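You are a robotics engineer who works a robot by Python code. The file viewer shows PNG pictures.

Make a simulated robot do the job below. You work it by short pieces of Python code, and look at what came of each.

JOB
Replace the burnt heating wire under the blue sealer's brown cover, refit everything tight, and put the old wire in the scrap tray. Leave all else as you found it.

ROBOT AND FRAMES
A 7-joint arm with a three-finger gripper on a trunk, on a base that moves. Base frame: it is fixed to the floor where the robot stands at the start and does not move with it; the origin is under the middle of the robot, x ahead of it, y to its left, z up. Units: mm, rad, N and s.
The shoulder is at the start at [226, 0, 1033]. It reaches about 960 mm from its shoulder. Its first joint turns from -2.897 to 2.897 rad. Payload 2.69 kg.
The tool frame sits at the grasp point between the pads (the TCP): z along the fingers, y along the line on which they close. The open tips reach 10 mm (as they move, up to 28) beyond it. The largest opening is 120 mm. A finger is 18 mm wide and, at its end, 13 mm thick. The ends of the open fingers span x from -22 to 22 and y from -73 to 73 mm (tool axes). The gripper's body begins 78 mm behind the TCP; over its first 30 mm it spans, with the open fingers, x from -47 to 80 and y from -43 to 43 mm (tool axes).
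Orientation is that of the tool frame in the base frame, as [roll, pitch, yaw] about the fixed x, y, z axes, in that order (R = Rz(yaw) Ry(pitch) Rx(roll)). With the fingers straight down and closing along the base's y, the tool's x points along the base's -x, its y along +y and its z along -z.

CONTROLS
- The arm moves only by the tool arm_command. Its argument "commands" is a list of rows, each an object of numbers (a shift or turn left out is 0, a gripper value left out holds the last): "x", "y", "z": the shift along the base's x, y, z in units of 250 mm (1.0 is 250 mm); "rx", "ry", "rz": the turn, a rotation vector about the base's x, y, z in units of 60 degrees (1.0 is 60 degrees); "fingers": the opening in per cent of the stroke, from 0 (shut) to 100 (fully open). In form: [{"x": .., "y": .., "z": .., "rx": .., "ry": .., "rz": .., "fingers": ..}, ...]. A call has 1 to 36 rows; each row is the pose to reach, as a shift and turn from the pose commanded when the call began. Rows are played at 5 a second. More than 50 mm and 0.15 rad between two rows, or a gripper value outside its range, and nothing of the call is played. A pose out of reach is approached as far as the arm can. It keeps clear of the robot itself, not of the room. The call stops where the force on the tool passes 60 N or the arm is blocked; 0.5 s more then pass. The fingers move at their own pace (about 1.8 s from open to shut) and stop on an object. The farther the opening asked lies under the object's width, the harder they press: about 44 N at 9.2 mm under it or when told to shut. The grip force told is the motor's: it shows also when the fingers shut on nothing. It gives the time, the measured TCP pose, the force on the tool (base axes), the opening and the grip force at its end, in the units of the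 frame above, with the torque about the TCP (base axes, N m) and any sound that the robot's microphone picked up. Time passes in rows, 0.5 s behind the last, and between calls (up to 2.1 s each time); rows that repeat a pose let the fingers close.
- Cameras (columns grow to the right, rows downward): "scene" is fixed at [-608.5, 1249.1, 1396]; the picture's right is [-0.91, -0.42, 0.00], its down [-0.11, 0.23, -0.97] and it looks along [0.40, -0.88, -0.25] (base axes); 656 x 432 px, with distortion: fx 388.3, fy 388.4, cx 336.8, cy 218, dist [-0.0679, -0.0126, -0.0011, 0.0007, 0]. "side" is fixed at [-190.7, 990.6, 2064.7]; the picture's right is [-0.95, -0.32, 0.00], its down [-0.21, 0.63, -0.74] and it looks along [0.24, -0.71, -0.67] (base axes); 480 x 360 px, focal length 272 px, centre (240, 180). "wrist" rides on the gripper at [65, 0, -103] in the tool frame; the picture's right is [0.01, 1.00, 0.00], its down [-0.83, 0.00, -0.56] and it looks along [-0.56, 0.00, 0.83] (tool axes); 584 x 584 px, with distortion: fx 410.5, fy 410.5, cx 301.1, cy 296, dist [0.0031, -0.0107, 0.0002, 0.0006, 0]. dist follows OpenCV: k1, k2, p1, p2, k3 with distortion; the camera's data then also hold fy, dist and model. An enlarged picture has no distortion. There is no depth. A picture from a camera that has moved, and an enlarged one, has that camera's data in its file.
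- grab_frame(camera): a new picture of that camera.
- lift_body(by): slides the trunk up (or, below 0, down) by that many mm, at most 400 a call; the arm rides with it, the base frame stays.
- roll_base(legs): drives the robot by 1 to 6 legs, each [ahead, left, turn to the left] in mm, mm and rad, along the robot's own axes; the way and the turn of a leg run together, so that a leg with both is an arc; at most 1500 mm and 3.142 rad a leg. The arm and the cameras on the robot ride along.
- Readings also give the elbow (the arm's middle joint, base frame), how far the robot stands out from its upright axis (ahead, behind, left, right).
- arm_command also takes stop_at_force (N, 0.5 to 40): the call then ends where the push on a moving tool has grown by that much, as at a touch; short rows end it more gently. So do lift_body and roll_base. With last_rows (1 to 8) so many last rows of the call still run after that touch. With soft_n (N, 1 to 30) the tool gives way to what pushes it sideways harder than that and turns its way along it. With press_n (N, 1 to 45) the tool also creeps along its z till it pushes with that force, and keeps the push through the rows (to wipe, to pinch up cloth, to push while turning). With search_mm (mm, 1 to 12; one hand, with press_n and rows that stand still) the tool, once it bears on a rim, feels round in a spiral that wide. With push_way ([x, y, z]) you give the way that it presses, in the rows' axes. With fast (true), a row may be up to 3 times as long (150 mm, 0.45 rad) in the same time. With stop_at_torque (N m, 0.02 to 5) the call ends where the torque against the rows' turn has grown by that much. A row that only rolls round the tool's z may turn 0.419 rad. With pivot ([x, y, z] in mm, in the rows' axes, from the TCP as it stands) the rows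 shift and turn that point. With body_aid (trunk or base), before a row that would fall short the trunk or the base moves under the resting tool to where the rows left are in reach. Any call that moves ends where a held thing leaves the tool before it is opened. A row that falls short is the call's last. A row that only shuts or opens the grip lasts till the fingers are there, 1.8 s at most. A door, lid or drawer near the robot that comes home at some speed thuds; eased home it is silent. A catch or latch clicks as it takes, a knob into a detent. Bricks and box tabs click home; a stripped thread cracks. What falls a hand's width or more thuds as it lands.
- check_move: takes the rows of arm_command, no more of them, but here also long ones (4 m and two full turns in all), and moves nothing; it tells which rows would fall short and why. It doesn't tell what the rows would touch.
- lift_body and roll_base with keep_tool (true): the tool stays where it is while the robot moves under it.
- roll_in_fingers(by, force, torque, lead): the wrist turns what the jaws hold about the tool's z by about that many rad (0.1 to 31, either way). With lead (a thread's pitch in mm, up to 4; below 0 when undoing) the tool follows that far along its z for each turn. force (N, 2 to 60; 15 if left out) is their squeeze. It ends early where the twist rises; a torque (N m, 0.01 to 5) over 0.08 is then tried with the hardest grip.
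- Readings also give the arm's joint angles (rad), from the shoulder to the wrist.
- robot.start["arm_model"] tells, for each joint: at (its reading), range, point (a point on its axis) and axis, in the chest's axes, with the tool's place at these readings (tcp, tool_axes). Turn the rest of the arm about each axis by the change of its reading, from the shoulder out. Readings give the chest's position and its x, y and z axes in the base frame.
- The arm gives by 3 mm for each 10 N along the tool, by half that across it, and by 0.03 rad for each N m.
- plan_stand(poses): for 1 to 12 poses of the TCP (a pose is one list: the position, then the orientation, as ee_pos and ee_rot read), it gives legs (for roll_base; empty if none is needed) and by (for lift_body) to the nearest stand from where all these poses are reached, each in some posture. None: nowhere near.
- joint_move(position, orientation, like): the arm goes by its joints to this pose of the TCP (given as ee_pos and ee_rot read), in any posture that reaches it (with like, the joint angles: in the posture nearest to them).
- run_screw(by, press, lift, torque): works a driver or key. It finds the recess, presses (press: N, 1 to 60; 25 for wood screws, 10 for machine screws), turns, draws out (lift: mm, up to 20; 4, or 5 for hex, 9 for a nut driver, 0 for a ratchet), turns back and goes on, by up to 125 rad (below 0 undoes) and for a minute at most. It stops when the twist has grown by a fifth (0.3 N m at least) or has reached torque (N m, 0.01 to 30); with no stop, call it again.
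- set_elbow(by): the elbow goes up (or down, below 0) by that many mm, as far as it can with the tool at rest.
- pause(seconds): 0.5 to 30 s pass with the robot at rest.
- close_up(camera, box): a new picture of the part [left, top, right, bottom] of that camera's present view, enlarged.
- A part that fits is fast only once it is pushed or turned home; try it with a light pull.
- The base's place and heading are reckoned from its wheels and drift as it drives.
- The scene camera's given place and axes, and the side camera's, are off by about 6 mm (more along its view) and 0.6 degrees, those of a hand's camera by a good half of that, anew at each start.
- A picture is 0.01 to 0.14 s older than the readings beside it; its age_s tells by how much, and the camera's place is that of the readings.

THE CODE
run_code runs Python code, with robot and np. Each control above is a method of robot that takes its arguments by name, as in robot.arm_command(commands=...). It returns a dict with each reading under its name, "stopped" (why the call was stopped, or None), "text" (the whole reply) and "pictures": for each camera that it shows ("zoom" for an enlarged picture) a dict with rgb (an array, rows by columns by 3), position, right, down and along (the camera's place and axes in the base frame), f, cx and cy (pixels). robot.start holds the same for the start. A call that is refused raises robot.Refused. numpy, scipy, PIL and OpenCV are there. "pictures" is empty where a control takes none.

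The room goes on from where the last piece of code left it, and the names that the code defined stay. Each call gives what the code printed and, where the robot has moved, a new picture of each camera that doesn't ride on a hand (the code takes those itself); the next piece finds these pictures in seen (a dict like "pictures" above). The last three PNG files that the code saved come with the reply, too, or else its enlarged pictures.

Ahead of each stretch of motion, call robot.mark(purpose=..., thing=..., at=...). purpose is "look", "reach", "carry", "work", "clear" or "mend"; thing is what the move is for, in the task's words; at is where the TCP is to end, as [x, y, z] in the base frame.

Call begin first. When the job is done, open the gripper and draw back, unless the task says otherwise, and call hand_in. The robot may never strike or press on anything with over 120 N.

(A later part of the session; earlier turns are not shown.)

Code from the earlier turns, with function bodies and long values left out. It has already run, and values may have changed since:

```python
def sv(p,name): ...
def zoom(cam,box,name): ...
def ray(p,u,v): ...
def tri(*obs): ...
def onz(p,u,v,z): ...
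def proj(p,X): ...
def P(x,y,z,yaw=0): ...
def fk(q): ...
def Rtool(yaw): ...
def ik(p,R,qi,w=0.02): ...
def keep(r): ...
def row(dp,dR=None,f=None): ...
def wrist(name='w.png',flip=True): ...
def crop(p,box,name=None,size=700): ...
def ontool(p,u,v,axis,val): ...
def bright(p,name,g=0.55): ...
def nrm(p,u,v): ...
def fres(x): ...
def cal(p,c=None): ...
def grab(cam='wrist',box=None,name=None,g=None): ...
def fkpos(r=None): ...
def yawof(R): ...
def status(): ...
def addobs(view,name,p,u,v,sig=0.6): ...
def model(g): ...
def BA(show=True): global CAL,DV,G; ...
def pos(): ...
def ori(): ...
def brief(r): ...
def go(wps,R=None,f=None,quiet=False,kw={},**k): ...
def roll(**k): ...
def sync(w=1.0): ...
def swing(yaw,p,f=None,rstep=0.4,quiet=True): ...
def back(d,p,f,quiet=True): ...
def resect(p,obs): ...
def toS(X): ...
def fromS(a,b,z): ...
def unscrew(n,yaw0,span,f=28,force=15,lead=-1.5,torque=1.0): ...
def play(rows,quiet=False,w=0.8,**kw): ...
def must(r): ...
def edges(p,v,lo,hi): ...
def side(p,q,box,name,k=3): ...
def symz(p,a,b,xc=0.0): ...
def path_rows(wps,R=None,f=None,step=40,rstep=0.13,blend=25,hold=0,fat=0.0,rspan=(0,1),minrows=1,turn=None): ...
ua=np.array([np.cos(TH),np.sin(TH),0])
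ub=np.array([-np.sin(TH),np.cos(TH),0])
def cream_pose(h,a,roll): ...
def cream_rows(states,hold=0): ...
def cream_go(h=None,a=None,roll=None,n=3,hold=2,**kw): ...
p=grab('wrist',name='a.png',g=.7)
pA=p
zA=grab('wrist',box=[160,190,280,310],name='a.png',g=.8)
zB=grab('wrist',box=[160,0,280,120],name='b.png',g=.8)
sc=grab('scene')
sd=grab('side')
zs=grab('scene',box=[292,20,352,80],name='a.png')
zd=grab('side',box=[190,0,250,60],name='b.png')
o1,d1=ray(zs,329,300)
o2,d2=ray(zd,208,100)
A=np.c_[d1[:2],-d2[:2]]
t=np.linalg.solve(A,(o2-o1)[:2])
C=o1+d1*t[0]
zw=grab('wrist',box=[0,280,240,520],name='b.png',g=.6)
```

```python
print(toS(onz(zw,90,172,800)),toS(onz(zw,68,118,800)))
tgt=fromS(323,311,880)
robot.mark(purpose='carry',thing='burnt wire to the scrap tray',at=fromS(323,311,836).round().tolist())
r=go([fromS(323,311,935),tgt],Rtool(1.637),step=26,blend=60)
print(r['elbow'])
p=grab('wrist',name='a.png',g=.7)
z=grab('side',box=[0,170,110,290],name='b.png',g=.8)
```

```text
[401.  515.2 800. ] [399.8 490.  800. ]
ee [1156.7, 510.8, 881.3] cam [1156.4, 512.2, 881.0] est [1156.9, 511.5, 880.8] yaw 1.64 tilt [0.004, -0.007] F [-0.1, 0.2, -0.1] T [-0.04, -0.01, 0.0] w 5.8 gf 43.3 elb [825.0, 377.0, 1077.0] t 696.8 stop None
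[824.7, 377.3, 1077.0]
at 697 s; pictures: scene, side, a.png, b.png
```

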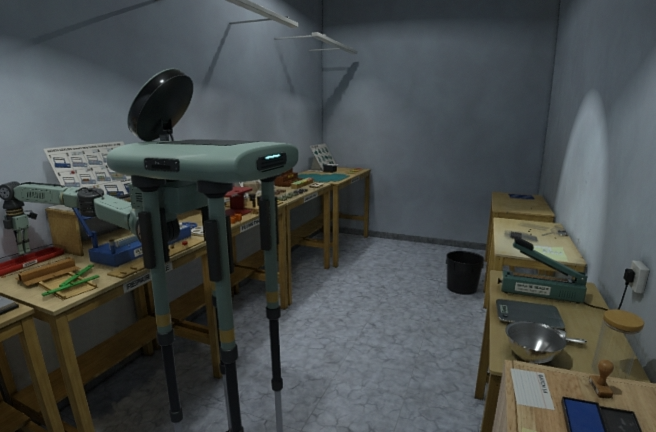

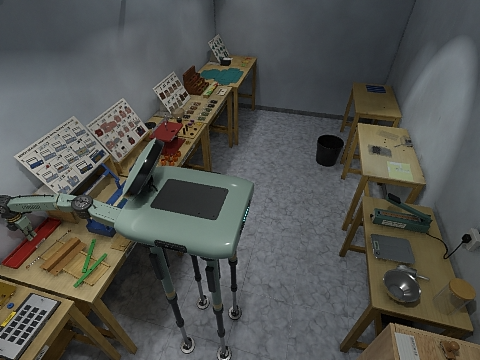

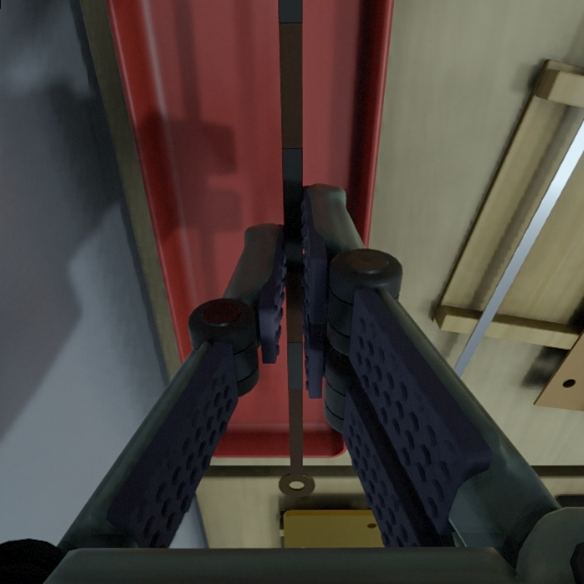

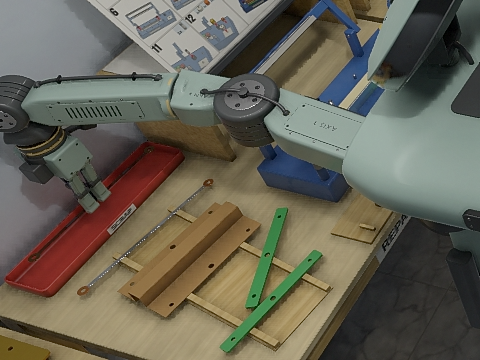

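```python
print([toS(onz(z,*uv,828)) for uv in [(8,278),(48,292),(166,142),(184,153)]])
print(toS(onz(p,225,458,828)),toS(onz(p,335,457,828)))
tgt=fromS(325,311,833)
r=go([tgt],Rtool(1.637),step=8,kw=dict(stop_at_force=3))
p=grab('wrist',name='a.png',g=.7)
z=grab('side',box=[0,190,90,290],name='b.png',g=.8)
```

```text
[array([365.9, 456.9, 828. ]), array([278.1, 461. , 828. ]), array([329.1, 137.7, 828. ]), array([274.7, 152.1, 828. ])]
[363.7 464.4 828. ] [297.9 463.4 828. ]
ee [1162.2, 514.3, 834.0] cam [1161.2, 513.7, 834.1] est [1161.2, 513.3, 833.5] yaw 1.634 tilt [-0.0, 0.002] F [-0.8, 0.0, 1.1] T [-0.03, 0.01, 0.0] w 5.8 gf 42.7 elb [825.0, 376.0, 1048.0] t 699.1 stop None
at 699 s; pictures: scene, side, a.png, b.png
```

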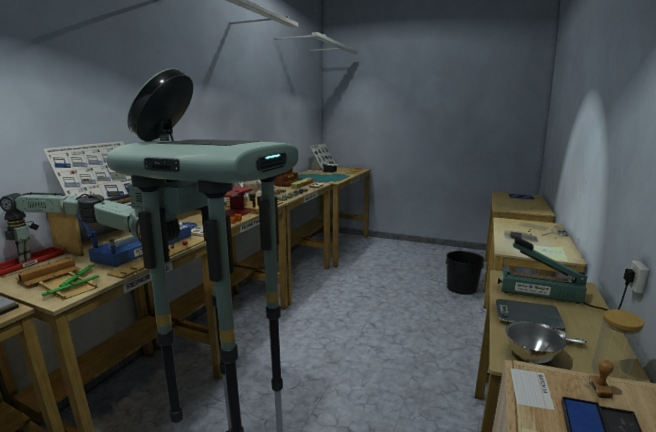

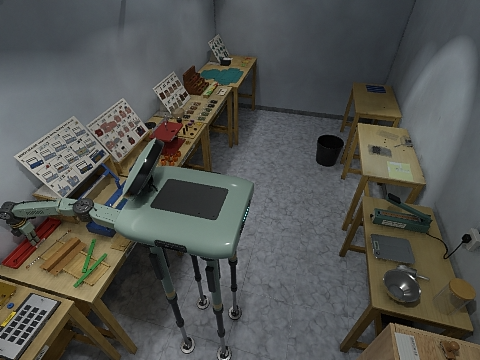

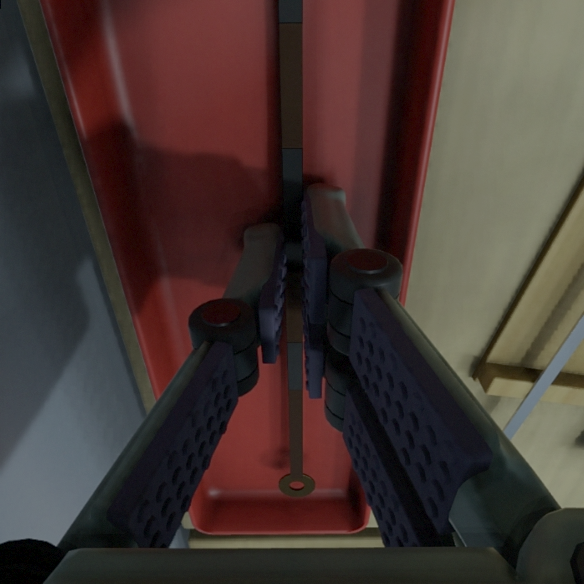

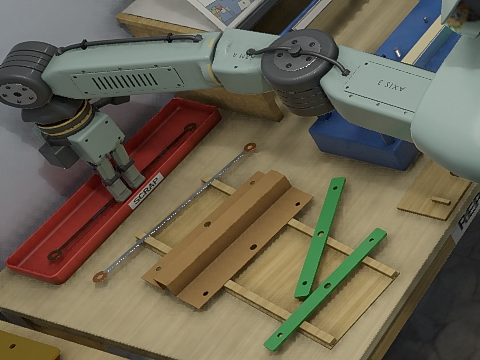

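```python
robot.mark(purpose='clear',thing='burnt wire in the scrap tray',at=(pos()+[0,0,45]).round().tolist())
must(play([row([0,0,0],None,15)]*2,quiet=True))
NW=np.array([1052.8,516.7,816.5])
robot.mark(purpose='reach',thing='new heating wire',at=[1053,517,838])
p0=pos()
r=go([p0+[0,0,55],np.r_[NW[:2],890],np.r_[NW[:2],862]],Rtool(1.461),f=15,step=22,blend=30,rspan=(0.25,0.9))
pN=grab('wrist',name='a.png',g=.7)
z=grab('side',box=[0,190,90,290],name='b.png',g=.8)
```

```text
ee [1053.9, 512.3, 860.0] cam [1054.0, 512.9, 859.8] est [1053.5, 513.4, 860.6] yaw 1.461 tilt [-0.001, 0.002] F [0.2, -0.4, 0.3] T [-0.01, -0.03, 0.06] w 18.0 gf 0.0 elb [799.0, 253.0, 1088.0] t 702.8 stop None
at 703 s; pictures: scene, side, a.png, b.png
```

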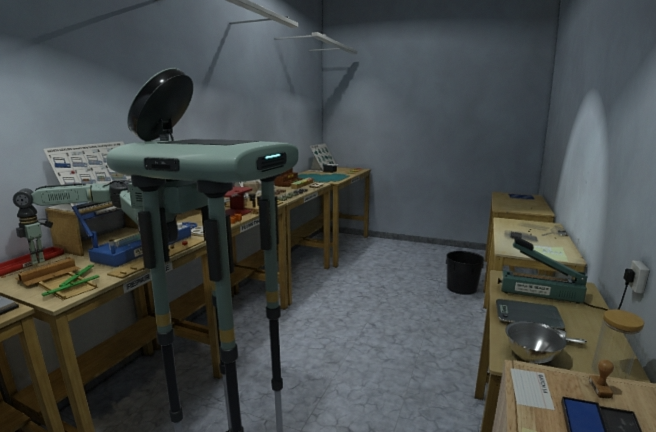

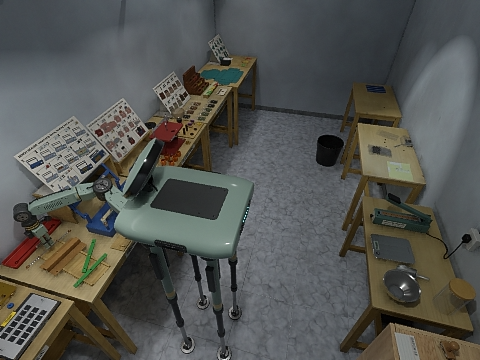

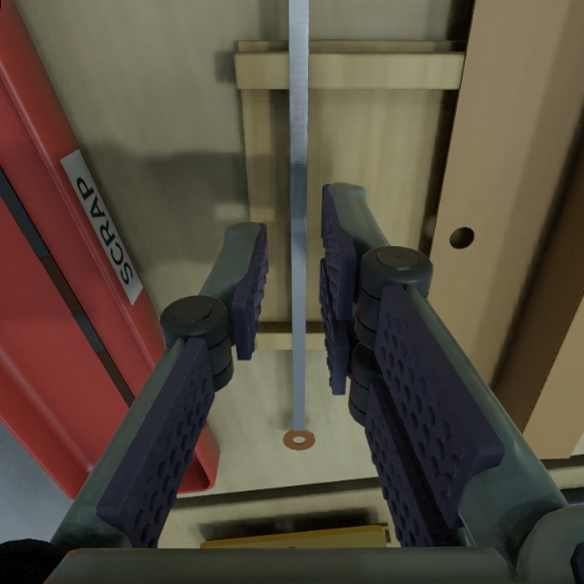

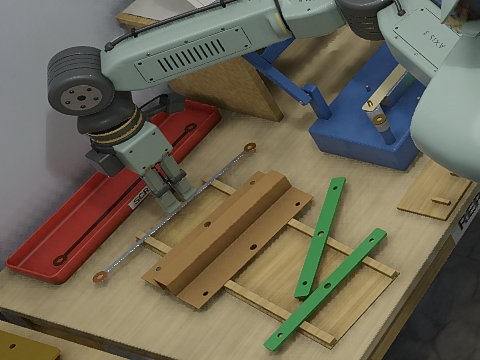

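```python
z1=grab('wrist',box=[260,390,340,470],name='a.png',g=.8)
z2=grab('wrist',box=[230,0,350,120],name='b.png',g=.8)
z3=grab('wrist',box=[240,180,360,300],name='c.png',g=.8)
```

```text
at 703 s; pictures: a.png, b.png, c.png
```

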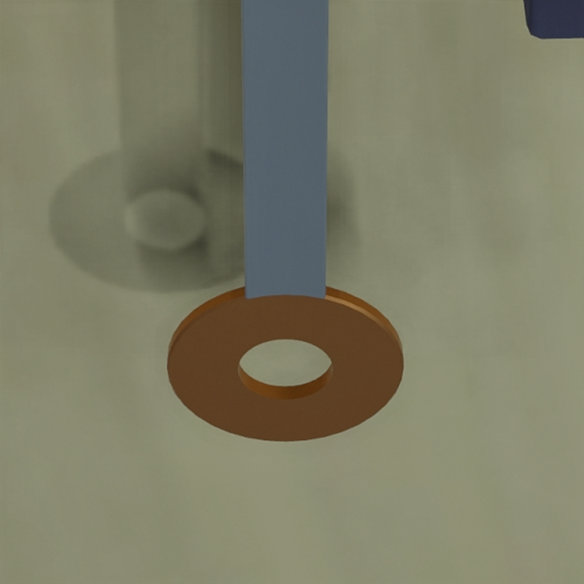

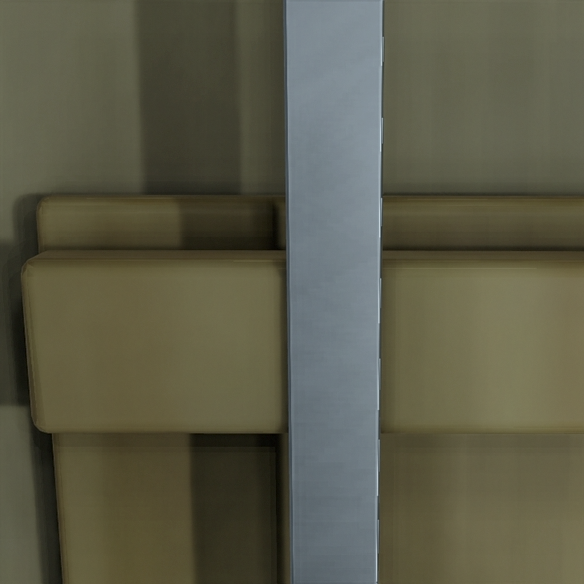

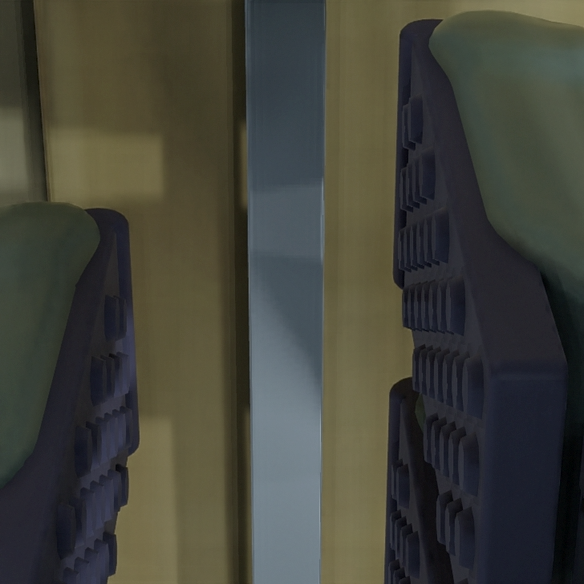

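```python
print(tri((zA,212,521),(z1,285.5,369)))
for zz in (815,816.3,818):
    e=onz(z1,285.5,369,zz); a=onz(z2,335,5,zz); m=onz(z3,286,300,zz)
    d=e-a; print(zz,e,a,m,np.arctan2(d[1],d[0]), 'w',np.linalg.norm(onz(z2,286,5,zz)-onz(z2,384,5,zz)), 'eye',np.linalg.norm(onz(z1,167,366,zz)-onz(z1,404,366,zz)))
    print('   tool',z1['R'].T@(e-z1['tcp']), z1['R'].T@(a-z1['tcp']))
print(onz(z2,30,430,815),onz(z2,500,432,815),onz(z2,500,262,815))
print(z1['tcp'],z2['tcp'],pos())
```

```text
(array([1067.1,  643.5,  812.8]), [0.3, 0.3])
815 [1066.5  640.5  815. ] [1044.4  444.3  815. ] [1053.   519.5  815. ] 1.458628955194523 w 5.731491952362888 eye 17.836199146679256
   tool [-128.06060255    1.51087422   45.13011511] [69.37919748  1.93954329 44.69238573]
816.3 [1066.3  638.7  816.3] [1044.4  444.3  816.3] [1052.9  518.9  816.3] 1.4586149747097275 w 5.742821606144536 eye 17.824140933015357
   tool [-126.25241495    1.5131997    43.82610123] [69.3763129   1.9406717  43.39238942]
818 [1066.1  636.4  818. ] [1044.4  444.4  818. ] [1052.8  518.   818. ] 1.458253070250849 w 5.532630477449218 eye 17.526266002774328
   tool [-123.94813799    1.46098513   42.12093809] [69.27314538  1.95312475 41.69262432]
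[1066.6  464.4  815. ] [1036.3  467.8  815. ] [1035.7  458.3  815. ]
[1053.97167863  512.94398079  859.84452121] [1053.97167863  512.94398079  859.84452121] [1053.46393036  513.42606782  860.6445406 ]
at 703 s; pictures: none, as the robot has not moved
```

```python
tgt=np.array([1052.3,514.2,836.7])
r=go([np.r_[tgt[:2],850],tgt],Rtool(1.4586),step=8,blend=8,kw=dict(stop_at_force=4))
pN=grab('wrist',name='a.png',g=.7)
z1=grab('wrist',box=[256,440,336,520],name='b.png',g=.8)
z3=grab('wrist',box=[220,170,380,330],name='c.png',g=.6)
```

```text
ee [1051.2, 514.6, 836.5] cam [1051.7, 515.1, 836.6] est [1051.7, 514.8, 837.1] yaw 1.461 tilt [-0.001, 0.002] F [-0.7, 1.1, 0.6] T [-0.03, -0.05, -0.02] w 18.0 gf 0.0 elb [801.0, 253.0, 1075.0] t 704.2 stop None
at 704 s; pictures: scene, side, a.png, b.png, c.png
```

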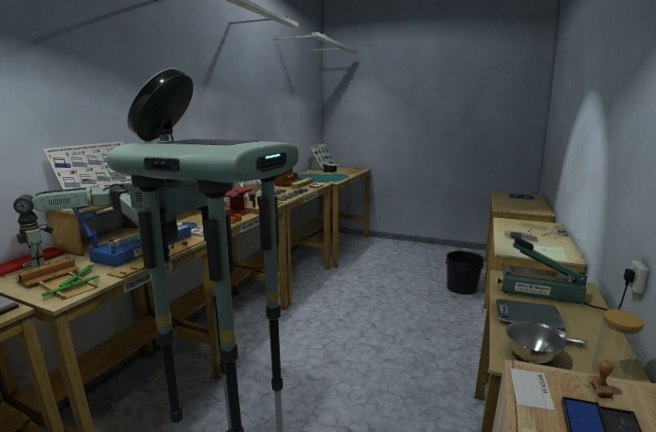

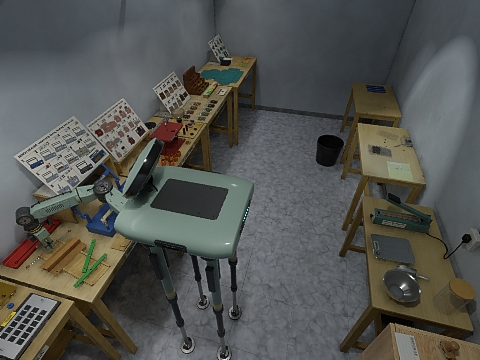

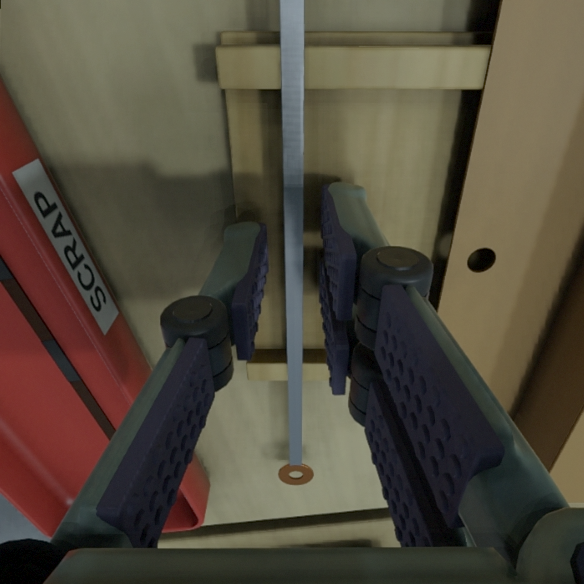

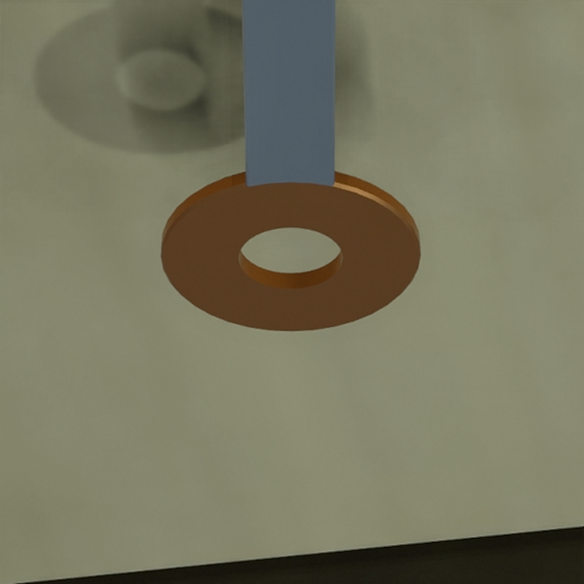

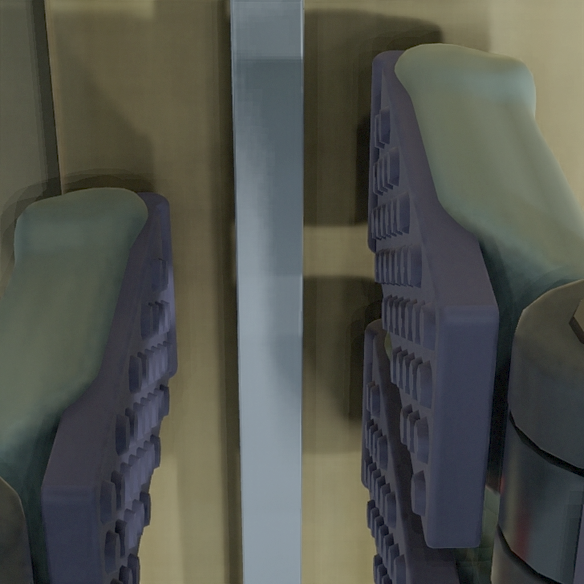

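```python
def bysize(p,u,v,wpx,wmm):
    o,d=ray(p,u,v); depth=wmm*p['f']/wpx; X=o+d*depth/(d@np.array(p['along'])); return X,(p['R'].T@(X-p['tcp'])).round(2)
print(z1.keys())
print(bysize(z1,291,257,258.5,18))
must(play([row([0,0,0],None,0)]*3))
pN2=grab('wrist',name='a.png',g=.7)
z1=grab('wrist',box=[256,440,336,520],name='b.png',g=.8)
```

```text
dict_keys(['position', 'right', 'down', 'along', 'f', 'cx', 'cy', 'age_s', 'rgb', 'ee', 'gw', 'raw', 'tcp', 'R'])
(array([1065.80543689,  641.41735658,  813.17171607]), array([-127.02,   -0.19,   23.72]))
ee [1051.2, 514.5, 836.4] cam [1051.7, 515.0, 836.5] est [1051.5, 514.9, 837.1] yaw 1.461 tilt [-0.001, 0.002] F [-0.3, 0.2, 0.0] T [-0.02, 0.0, 0.01] w 6.2 gf 43.3 elb [801.0, 256.0, 1077.0] t 705.6 stop None
  > mean force: [0.0, 0.05, -0.18]
at 706 s; pictures: scene, side, a.png, b.png
```

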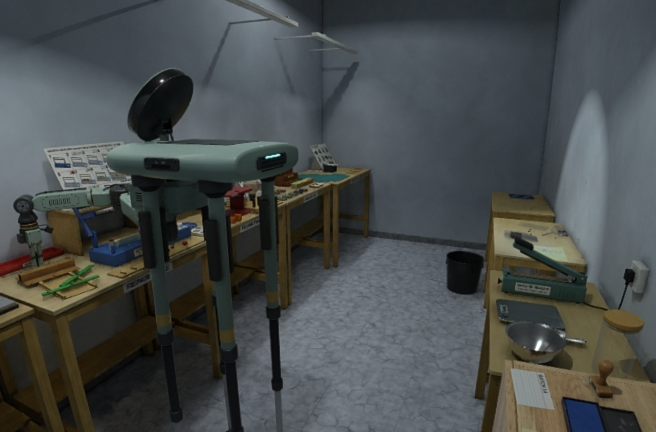

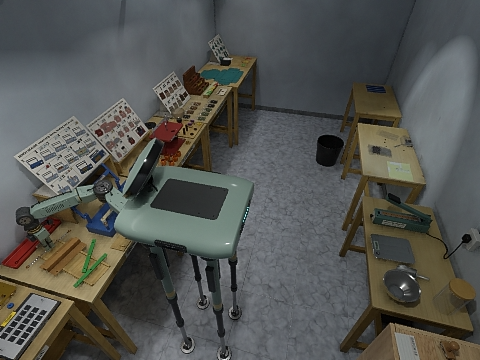

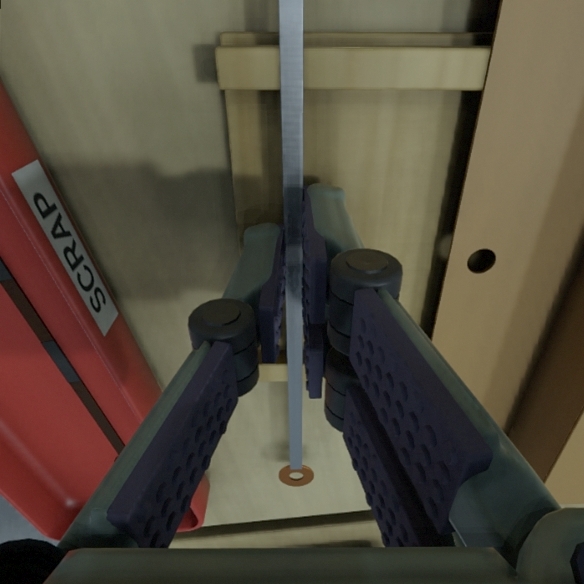

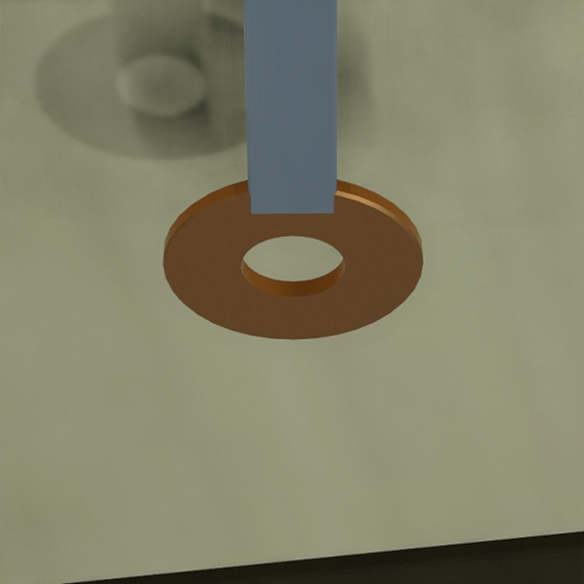

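```python
robot.mark(purpose='carry',thing='new heating wire onto the two brass studs',at=[856,180,916])
r=go([pos()+[0,0,45]],step=12)
pN3=grab('wrist',name='a.png',g=.7)
z1=grab('wrist',box=[256,440,336,520],name='b.png',g=.8)
zs=grab('scene',box=[0,225,110,298],name='c.png',g=.7)
```

```text
ee [1051.8, 514.2, 884.2] cam [1051.3, 515.8, 883.3] est [1051.1, 514.9, 883.1] yaw 1.463 tilt [0.001, 0.003] F [-0.4, -0.4, 0.3] T [-0.01, -0.02, 0.0] w 6.2 gf 43.3 elb [801.0, 255.0, 1097.0] t 707.0 stop None
at 707 s; pictures: scene, side, a.png, b.png, c.png
```

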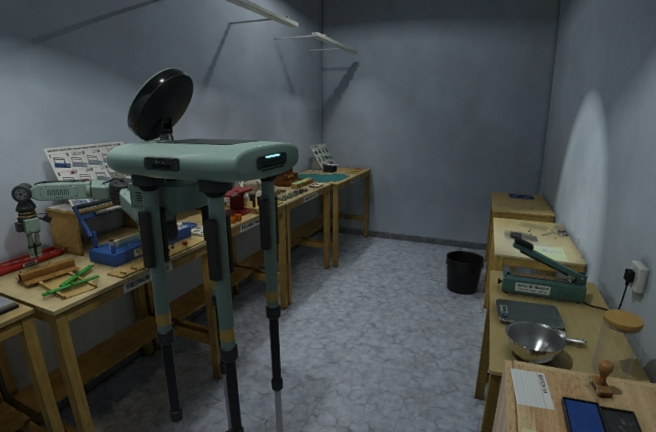

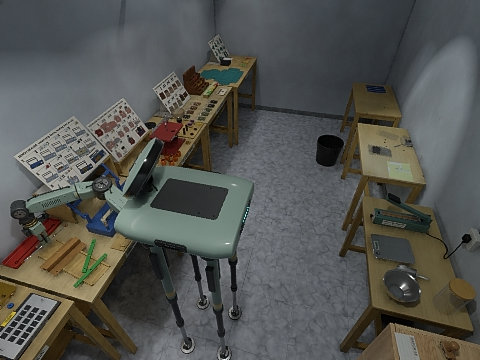

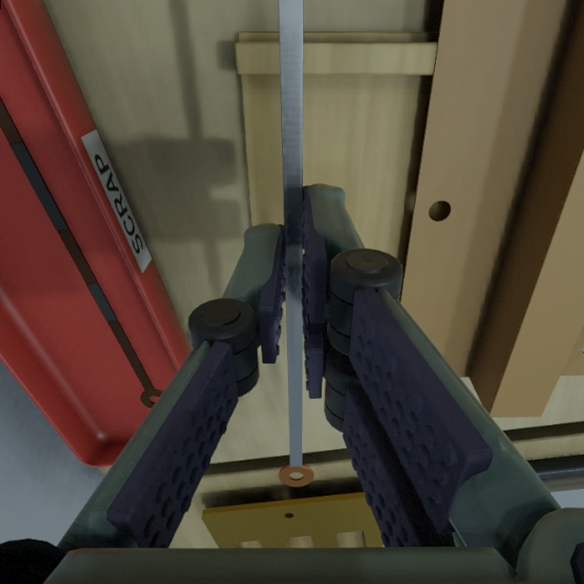

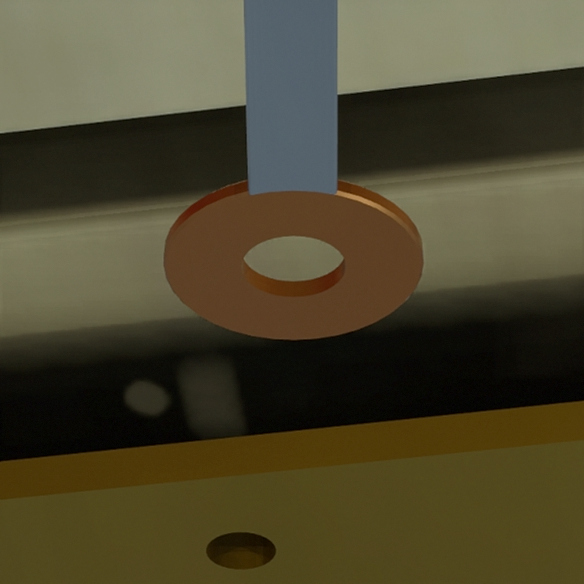

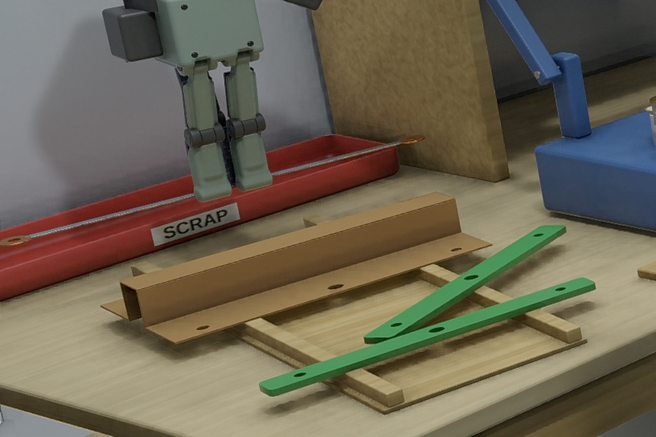

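```python
print(bysize(z1,293.5,265,259,18), bysize(z1,293.5,265,259,17.8))
w=[fromS(150,335,935),fromS(0,320,962),fromS(0,60,962),fromS(0,0,950),fromS(0,0,934)]
rows=path_rows(w,Rtool(1.637),None,step=26,blend=70,rspan=(0.05,0.5)); print(len(rows))
r=play(rows)
pW=grab('wrist',name='a.png',g=.7)
z1=grab('wrist',box=[246,410,346,510],name='b.png',g=.7)
z2=grab('wrist',box=[232,0,352,120],name='c.png',g=.7)
```

```text
(array([1064.93057567,  642.26896811,  860.65432803]), array([-1.2711e+02, -2.0000e-02,  2.3180e+01])) (array([1064.68290383,  640.14677278,  861.99905421]), array([-124.98,   -0.  ,   21.82]))
27
ee [855.9, 180.8, 932.4] cam [857.8, 181.5, 931.9] est [856.7, 180.6, 933.0] yaw 1.631 tilt [-0.002, -0.003] F [-0.2, -0.2, -0.3] T [0.02, 0.04, 0.0] w 6.2 gf 43.2 elb [532.0, 36.0, 1108.0] t 712.6 stop None
at 713 s; pictures: scene, side, a.png, b.png, c.png
```

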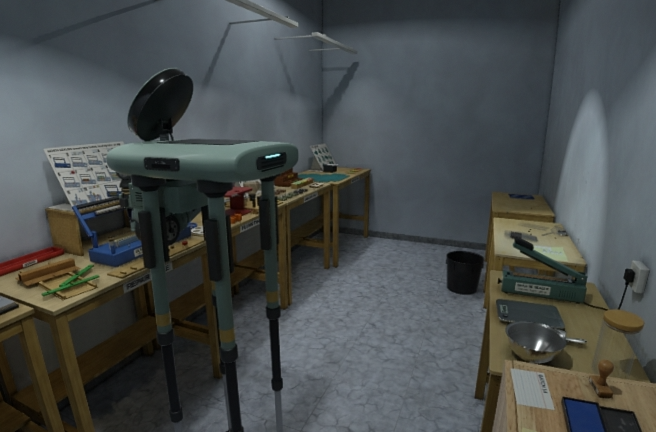

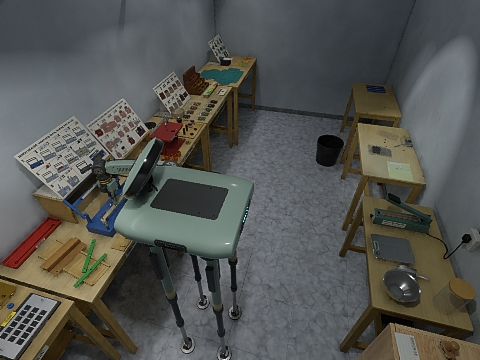

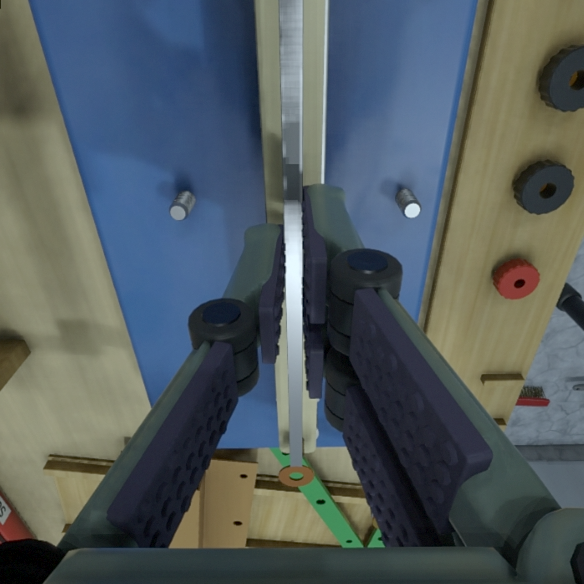

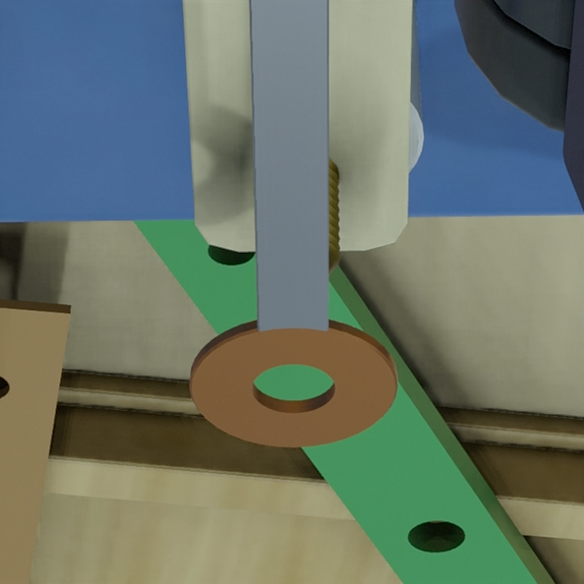

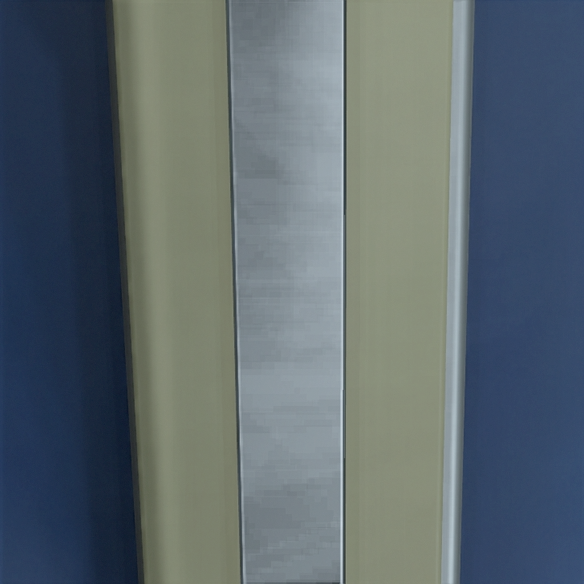

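```python
z3=grab('wrist',box=[155,180,215,240],name='a.png',g=1)
z4=grab('wrist',box=[380,175,440,235],name='b.png',g=1)
z5=grab('wrist',box=[270,415,330,475],name='c.png',g=.8)
```

```text
at 713 s; pictures: a.png, b.png, c.png
```

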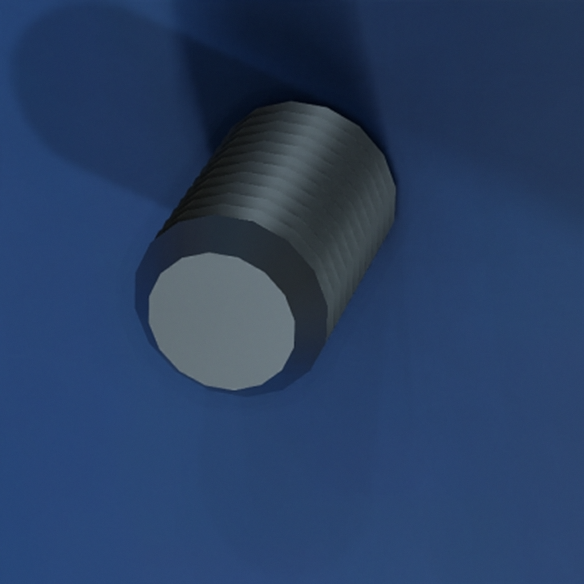

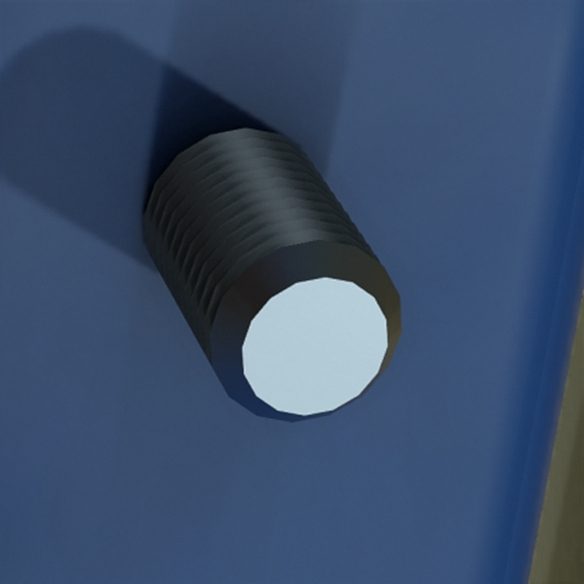

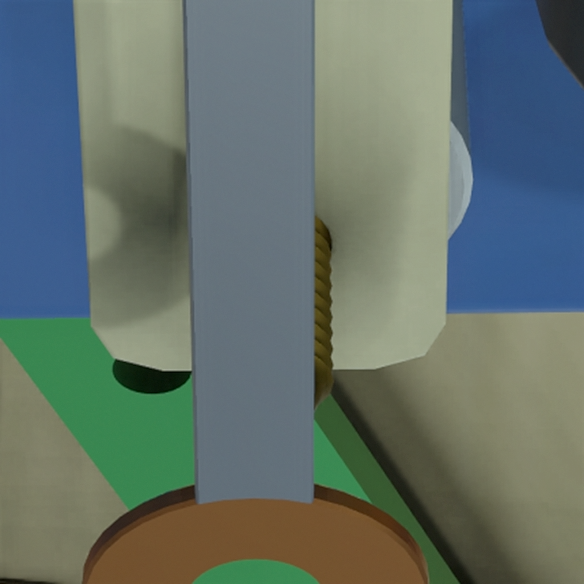

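```python
def onzf(p,u,v,z):
    o,d=ray(p,u,v); return o+d*(z-o[2])/d[2]
def T(p,X): return (p['R'].T@(np.array(X)-p['tcp'])).round(2)
def toSf(X):
    d=np.array(X)[:2]-[G['x'],G['y']]; c,s_=np.cos(G['th']),np.sin(G['th']); return np.array([c*d[0]+s_*d[1],-s_*d[0]+c*d[1],X[2]]).round(2)
B=onzf(z3,222,321.5,876); F=onzf(z4,315,346.5,876)
print('B',toSf(B),'F',toSf(F),np.linalg.norm(B-F), 'yaw',np.arctan2(*(B-F)[[1,0]]))
print('stud right edge top', toSf(onzf(z5,333,385,898.7)), 'base', toSf(onzf(z5,332,245,887.7)))
print('cream L end edges',toSf(onzf(z5,90,300,887.7)),toSf(onzf(z5,447,300,887.7)),'end',toSf(onzf(z5,268,372,887.7)))
print('cream top edges',toSf(onzf(z2,111,5,887.7)),toSf(onzf(z2,452,5,887.7)),'bar',toSf(onzf(z2,475,5,884)))
print('cream mid edges',toSf(onzf(z2,139,580,887.7)),toSf(onzf(z2,442,580,887.7)),'bar',toSf(onzf(z2,462,580,884)))
zt=21.8
for nm,pp,uv in [('eye',z1,(294,387)),('w top',z2,(286.5,5)),('w',z2,(292.5,580)),('w end',z5,(255,495))]:
    t=ontool(pp,*uv,2,zt); X=pp['tcp']+pp['R']@t; print(nm,t,toSf(X))
print('w width',ontool(z2,227,5,2,zt),ontool(z2,346,5,2,zt))
print(toSf(z2['tcp']),yawof(z2['R']))
```

```text
B [ 4.813e+01 -4.000e-02  8.760e+02] F [-4.533e+01 -1.600e-01  8.760e+02] 93.4664278325182 yaw 0.06711054598972419
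stud right edge top [ -1.66 124.17 898.7 ] base [ -1.76 127.04 887.7 ]
cream L end edges [ 11.97 131.69 887.7 ] [ -8.29 132.05 887.7 ] end [  1.95 138.46 887.7 ]
cream top edges [ 11.92 -68.14 887.7 ] [ -8.01 -68.03 887.7 ] bar [ -9.6  -68.16 884.  ]
cream mid edges [ 12.2  -36.78 887.7 ] [ -8.17 -36.62 887.7 ] bar [ -9.76 -35.94 884.  ]
eye [-1.25e+02  1.00e-01  2.18e+01] [  2.42 126.37 909.57]
w top [68.6 -0.  21.8] [  1.36 -67.22 910.42]
w [42.2 -0.1 21.8] [  1.62 -40.82 910.3 ]
w end [-1.162e+02  1.000e-01  2.180e+01] [  2.37 117.57 909.61]
w width [68.6 -3.  21.8] [68.6  2.9 21.8]
[  1.82   1.47 931.92] 1.630657143737091
at 713 s; pictures: none, as the robot has not moved
```

```python
def proj(p,X):
    d=np.array(X)-np.array(p['position']); zc=d@np.array(p['along'])
    return np.array([p['cx']+p['f']*(d@np.array(p['right']))/zc, p['cy']+p['f']*(d@np.array(p['down']))/zc])
SLt=np.array([847.8,305.0,900])
print(proj(sc,SLt),proj(sd,SLt))
u,v=proj(sd,SLt); zd=grab('side',box=[u-20,v-15,u+20,v+15])
u,v=proj(sc,SLt); zs=grab('scene',box=[u-24+3,v-16,u+24+3,v+16])
from PIL import Image
def up(p,name,c,h,g=.7,k=4):
    u,v=int(c[0]),int(c[1]); a=p['rgb'][max(v-h,0):v+h,max(u-h,0):u+h].astype(float)/255
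    Image.fromarray((255*a**g).astype(np.uint8)).resize((a.shape[1]*k,a.shape[0]*k),Image.BICUBIC).save(name); return (max(u-h,0),max(v-h,0))
bright(zd,'a.png',.7); bright(zs,'b.png',.7)
print(zd['f'],zs['f'])
```

```text
[103.2742192  244.98876949] [101.09191343 218.77950415]
3269.3 4809.1
at 713 s; pictures: a.png, b.png
```

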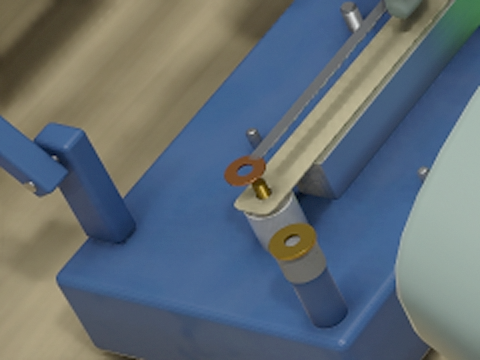

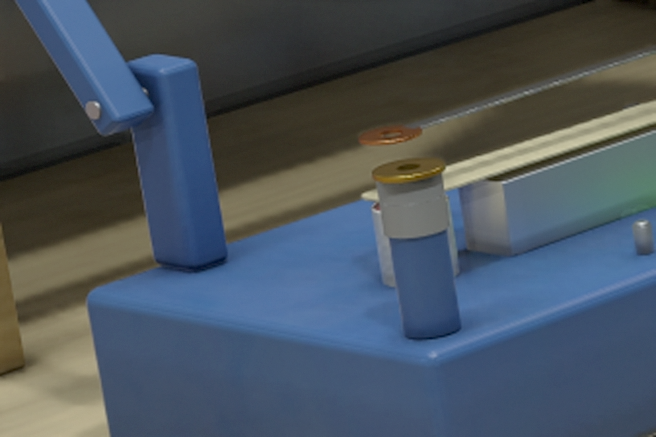

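```python
o=up(zd,'a.png',(255,185),40,k=10); print(o)
o2=up(zs,'b.png',(405,205),100,k=4); print(o2)
for p_ in (zd,zs):
    print([ (proj(p_,SLt+d)-proj(p_,SLt)).round(2) for d in (ua,ub,np.array([0,0,1.]))])
```

```text
(215, 145)
(305, 105)
[array([-1.89, -0.42]), array([-1.35,  1.62]), array([-0.74, -1.41])]
[array([-2.26, -0.36]), array([-2.81,  0.94]), array([-0.48, -2.96])]
at 713 s; pictures: a.png, b.png
```

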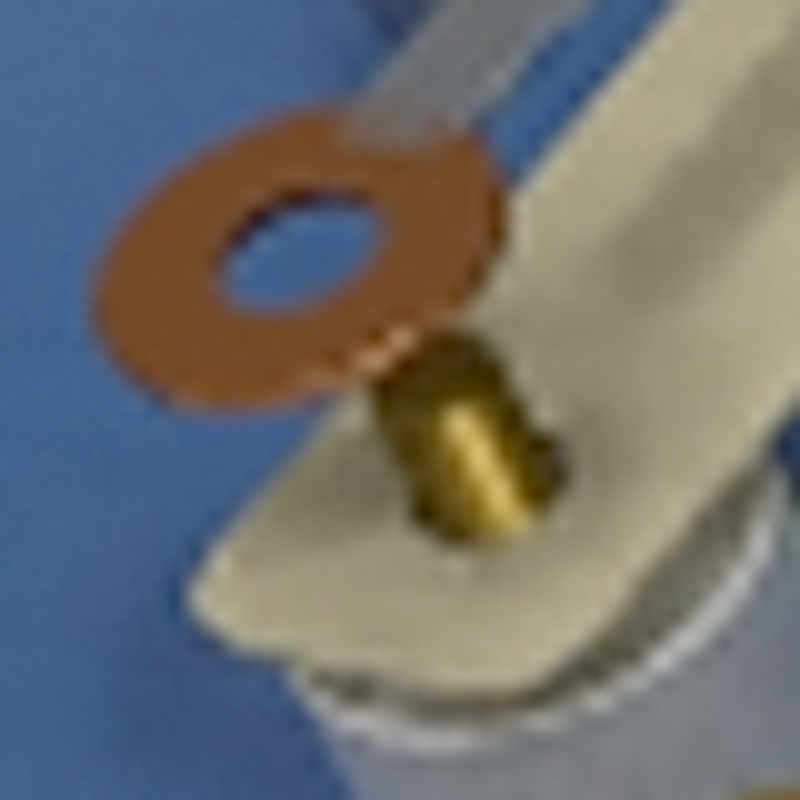

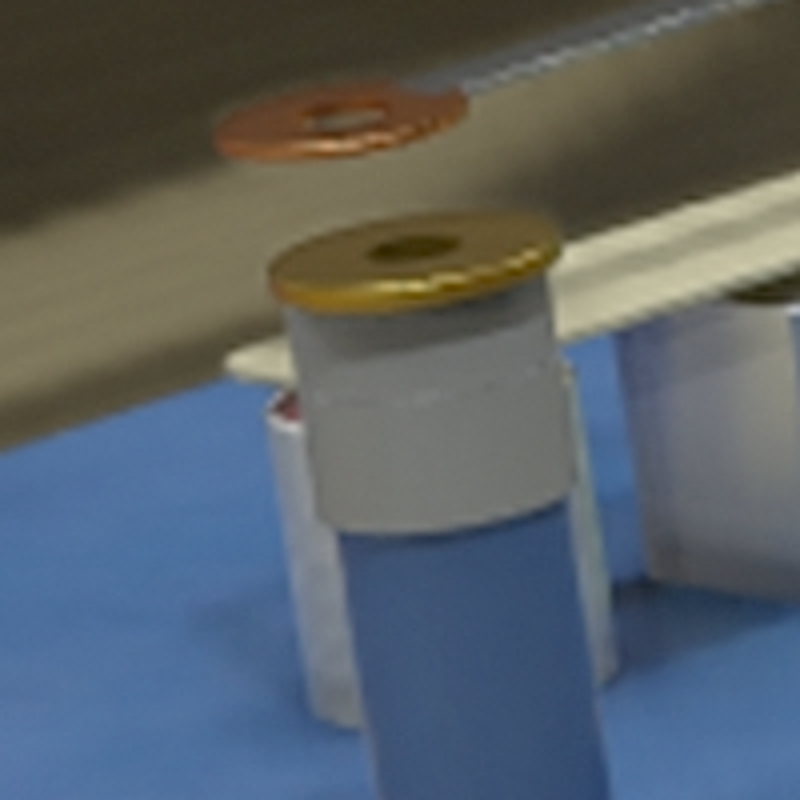

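```python
d=-0.33*ua-1.95*ub+np.array([0,0,-6.0])
dR=np.array([0,0,0.0065])
r=play([row(d*k,dR*k) for k in (0.4,0.8,1,1)])
def wirecheck():
    global z1,z2,z3,z4,z5,zd,zs
    z2=grab('wrist',box=[232,0,352,120])
    z3=grab('wrist',box=[150,180,210,240]); z4=grab('wrist',box=[382,180,442,240])
    z5=grab('wrist',box=[266,435,326,495])
    u,v=proj(sd,SLt); zd=grab('side',box=[u-20,v-15,u+20,v+15])
    u,v=proj(sc,SLt); zs=grab('scene',box=[u-24+3,v-16,u+24+3,v+16])
    im=np.vstack([np.hstack([z3['rgb'],z4['rgb']]),np.hstack([z2['rgb'],z5['rgb']])])
    Image.fromarray((255*(im/255.)**.8).astype(np.uint8)).save('a.png')
    up(zd,'b.png',(255,185),40,k=10); up(zs,'c.png',(405,205),100,k=4)
wirecheck()
```

```text
ee [854.7, 177.9, 927.1] cam [855.4, 179.6, 927.6] est [855.6, 178.6, 927.6] yaw 1.64 tilt [-0.001, -0.004] F [-0.3, 0.2, -0.2] T [0.02, 0.0, -0.02] w 6.2 gf 43.1 elb [530.0, 32.0, 1105.0] t 713.6 stop None
at 714 s; pictures: scene, side, a.png, b.png, c.png
```

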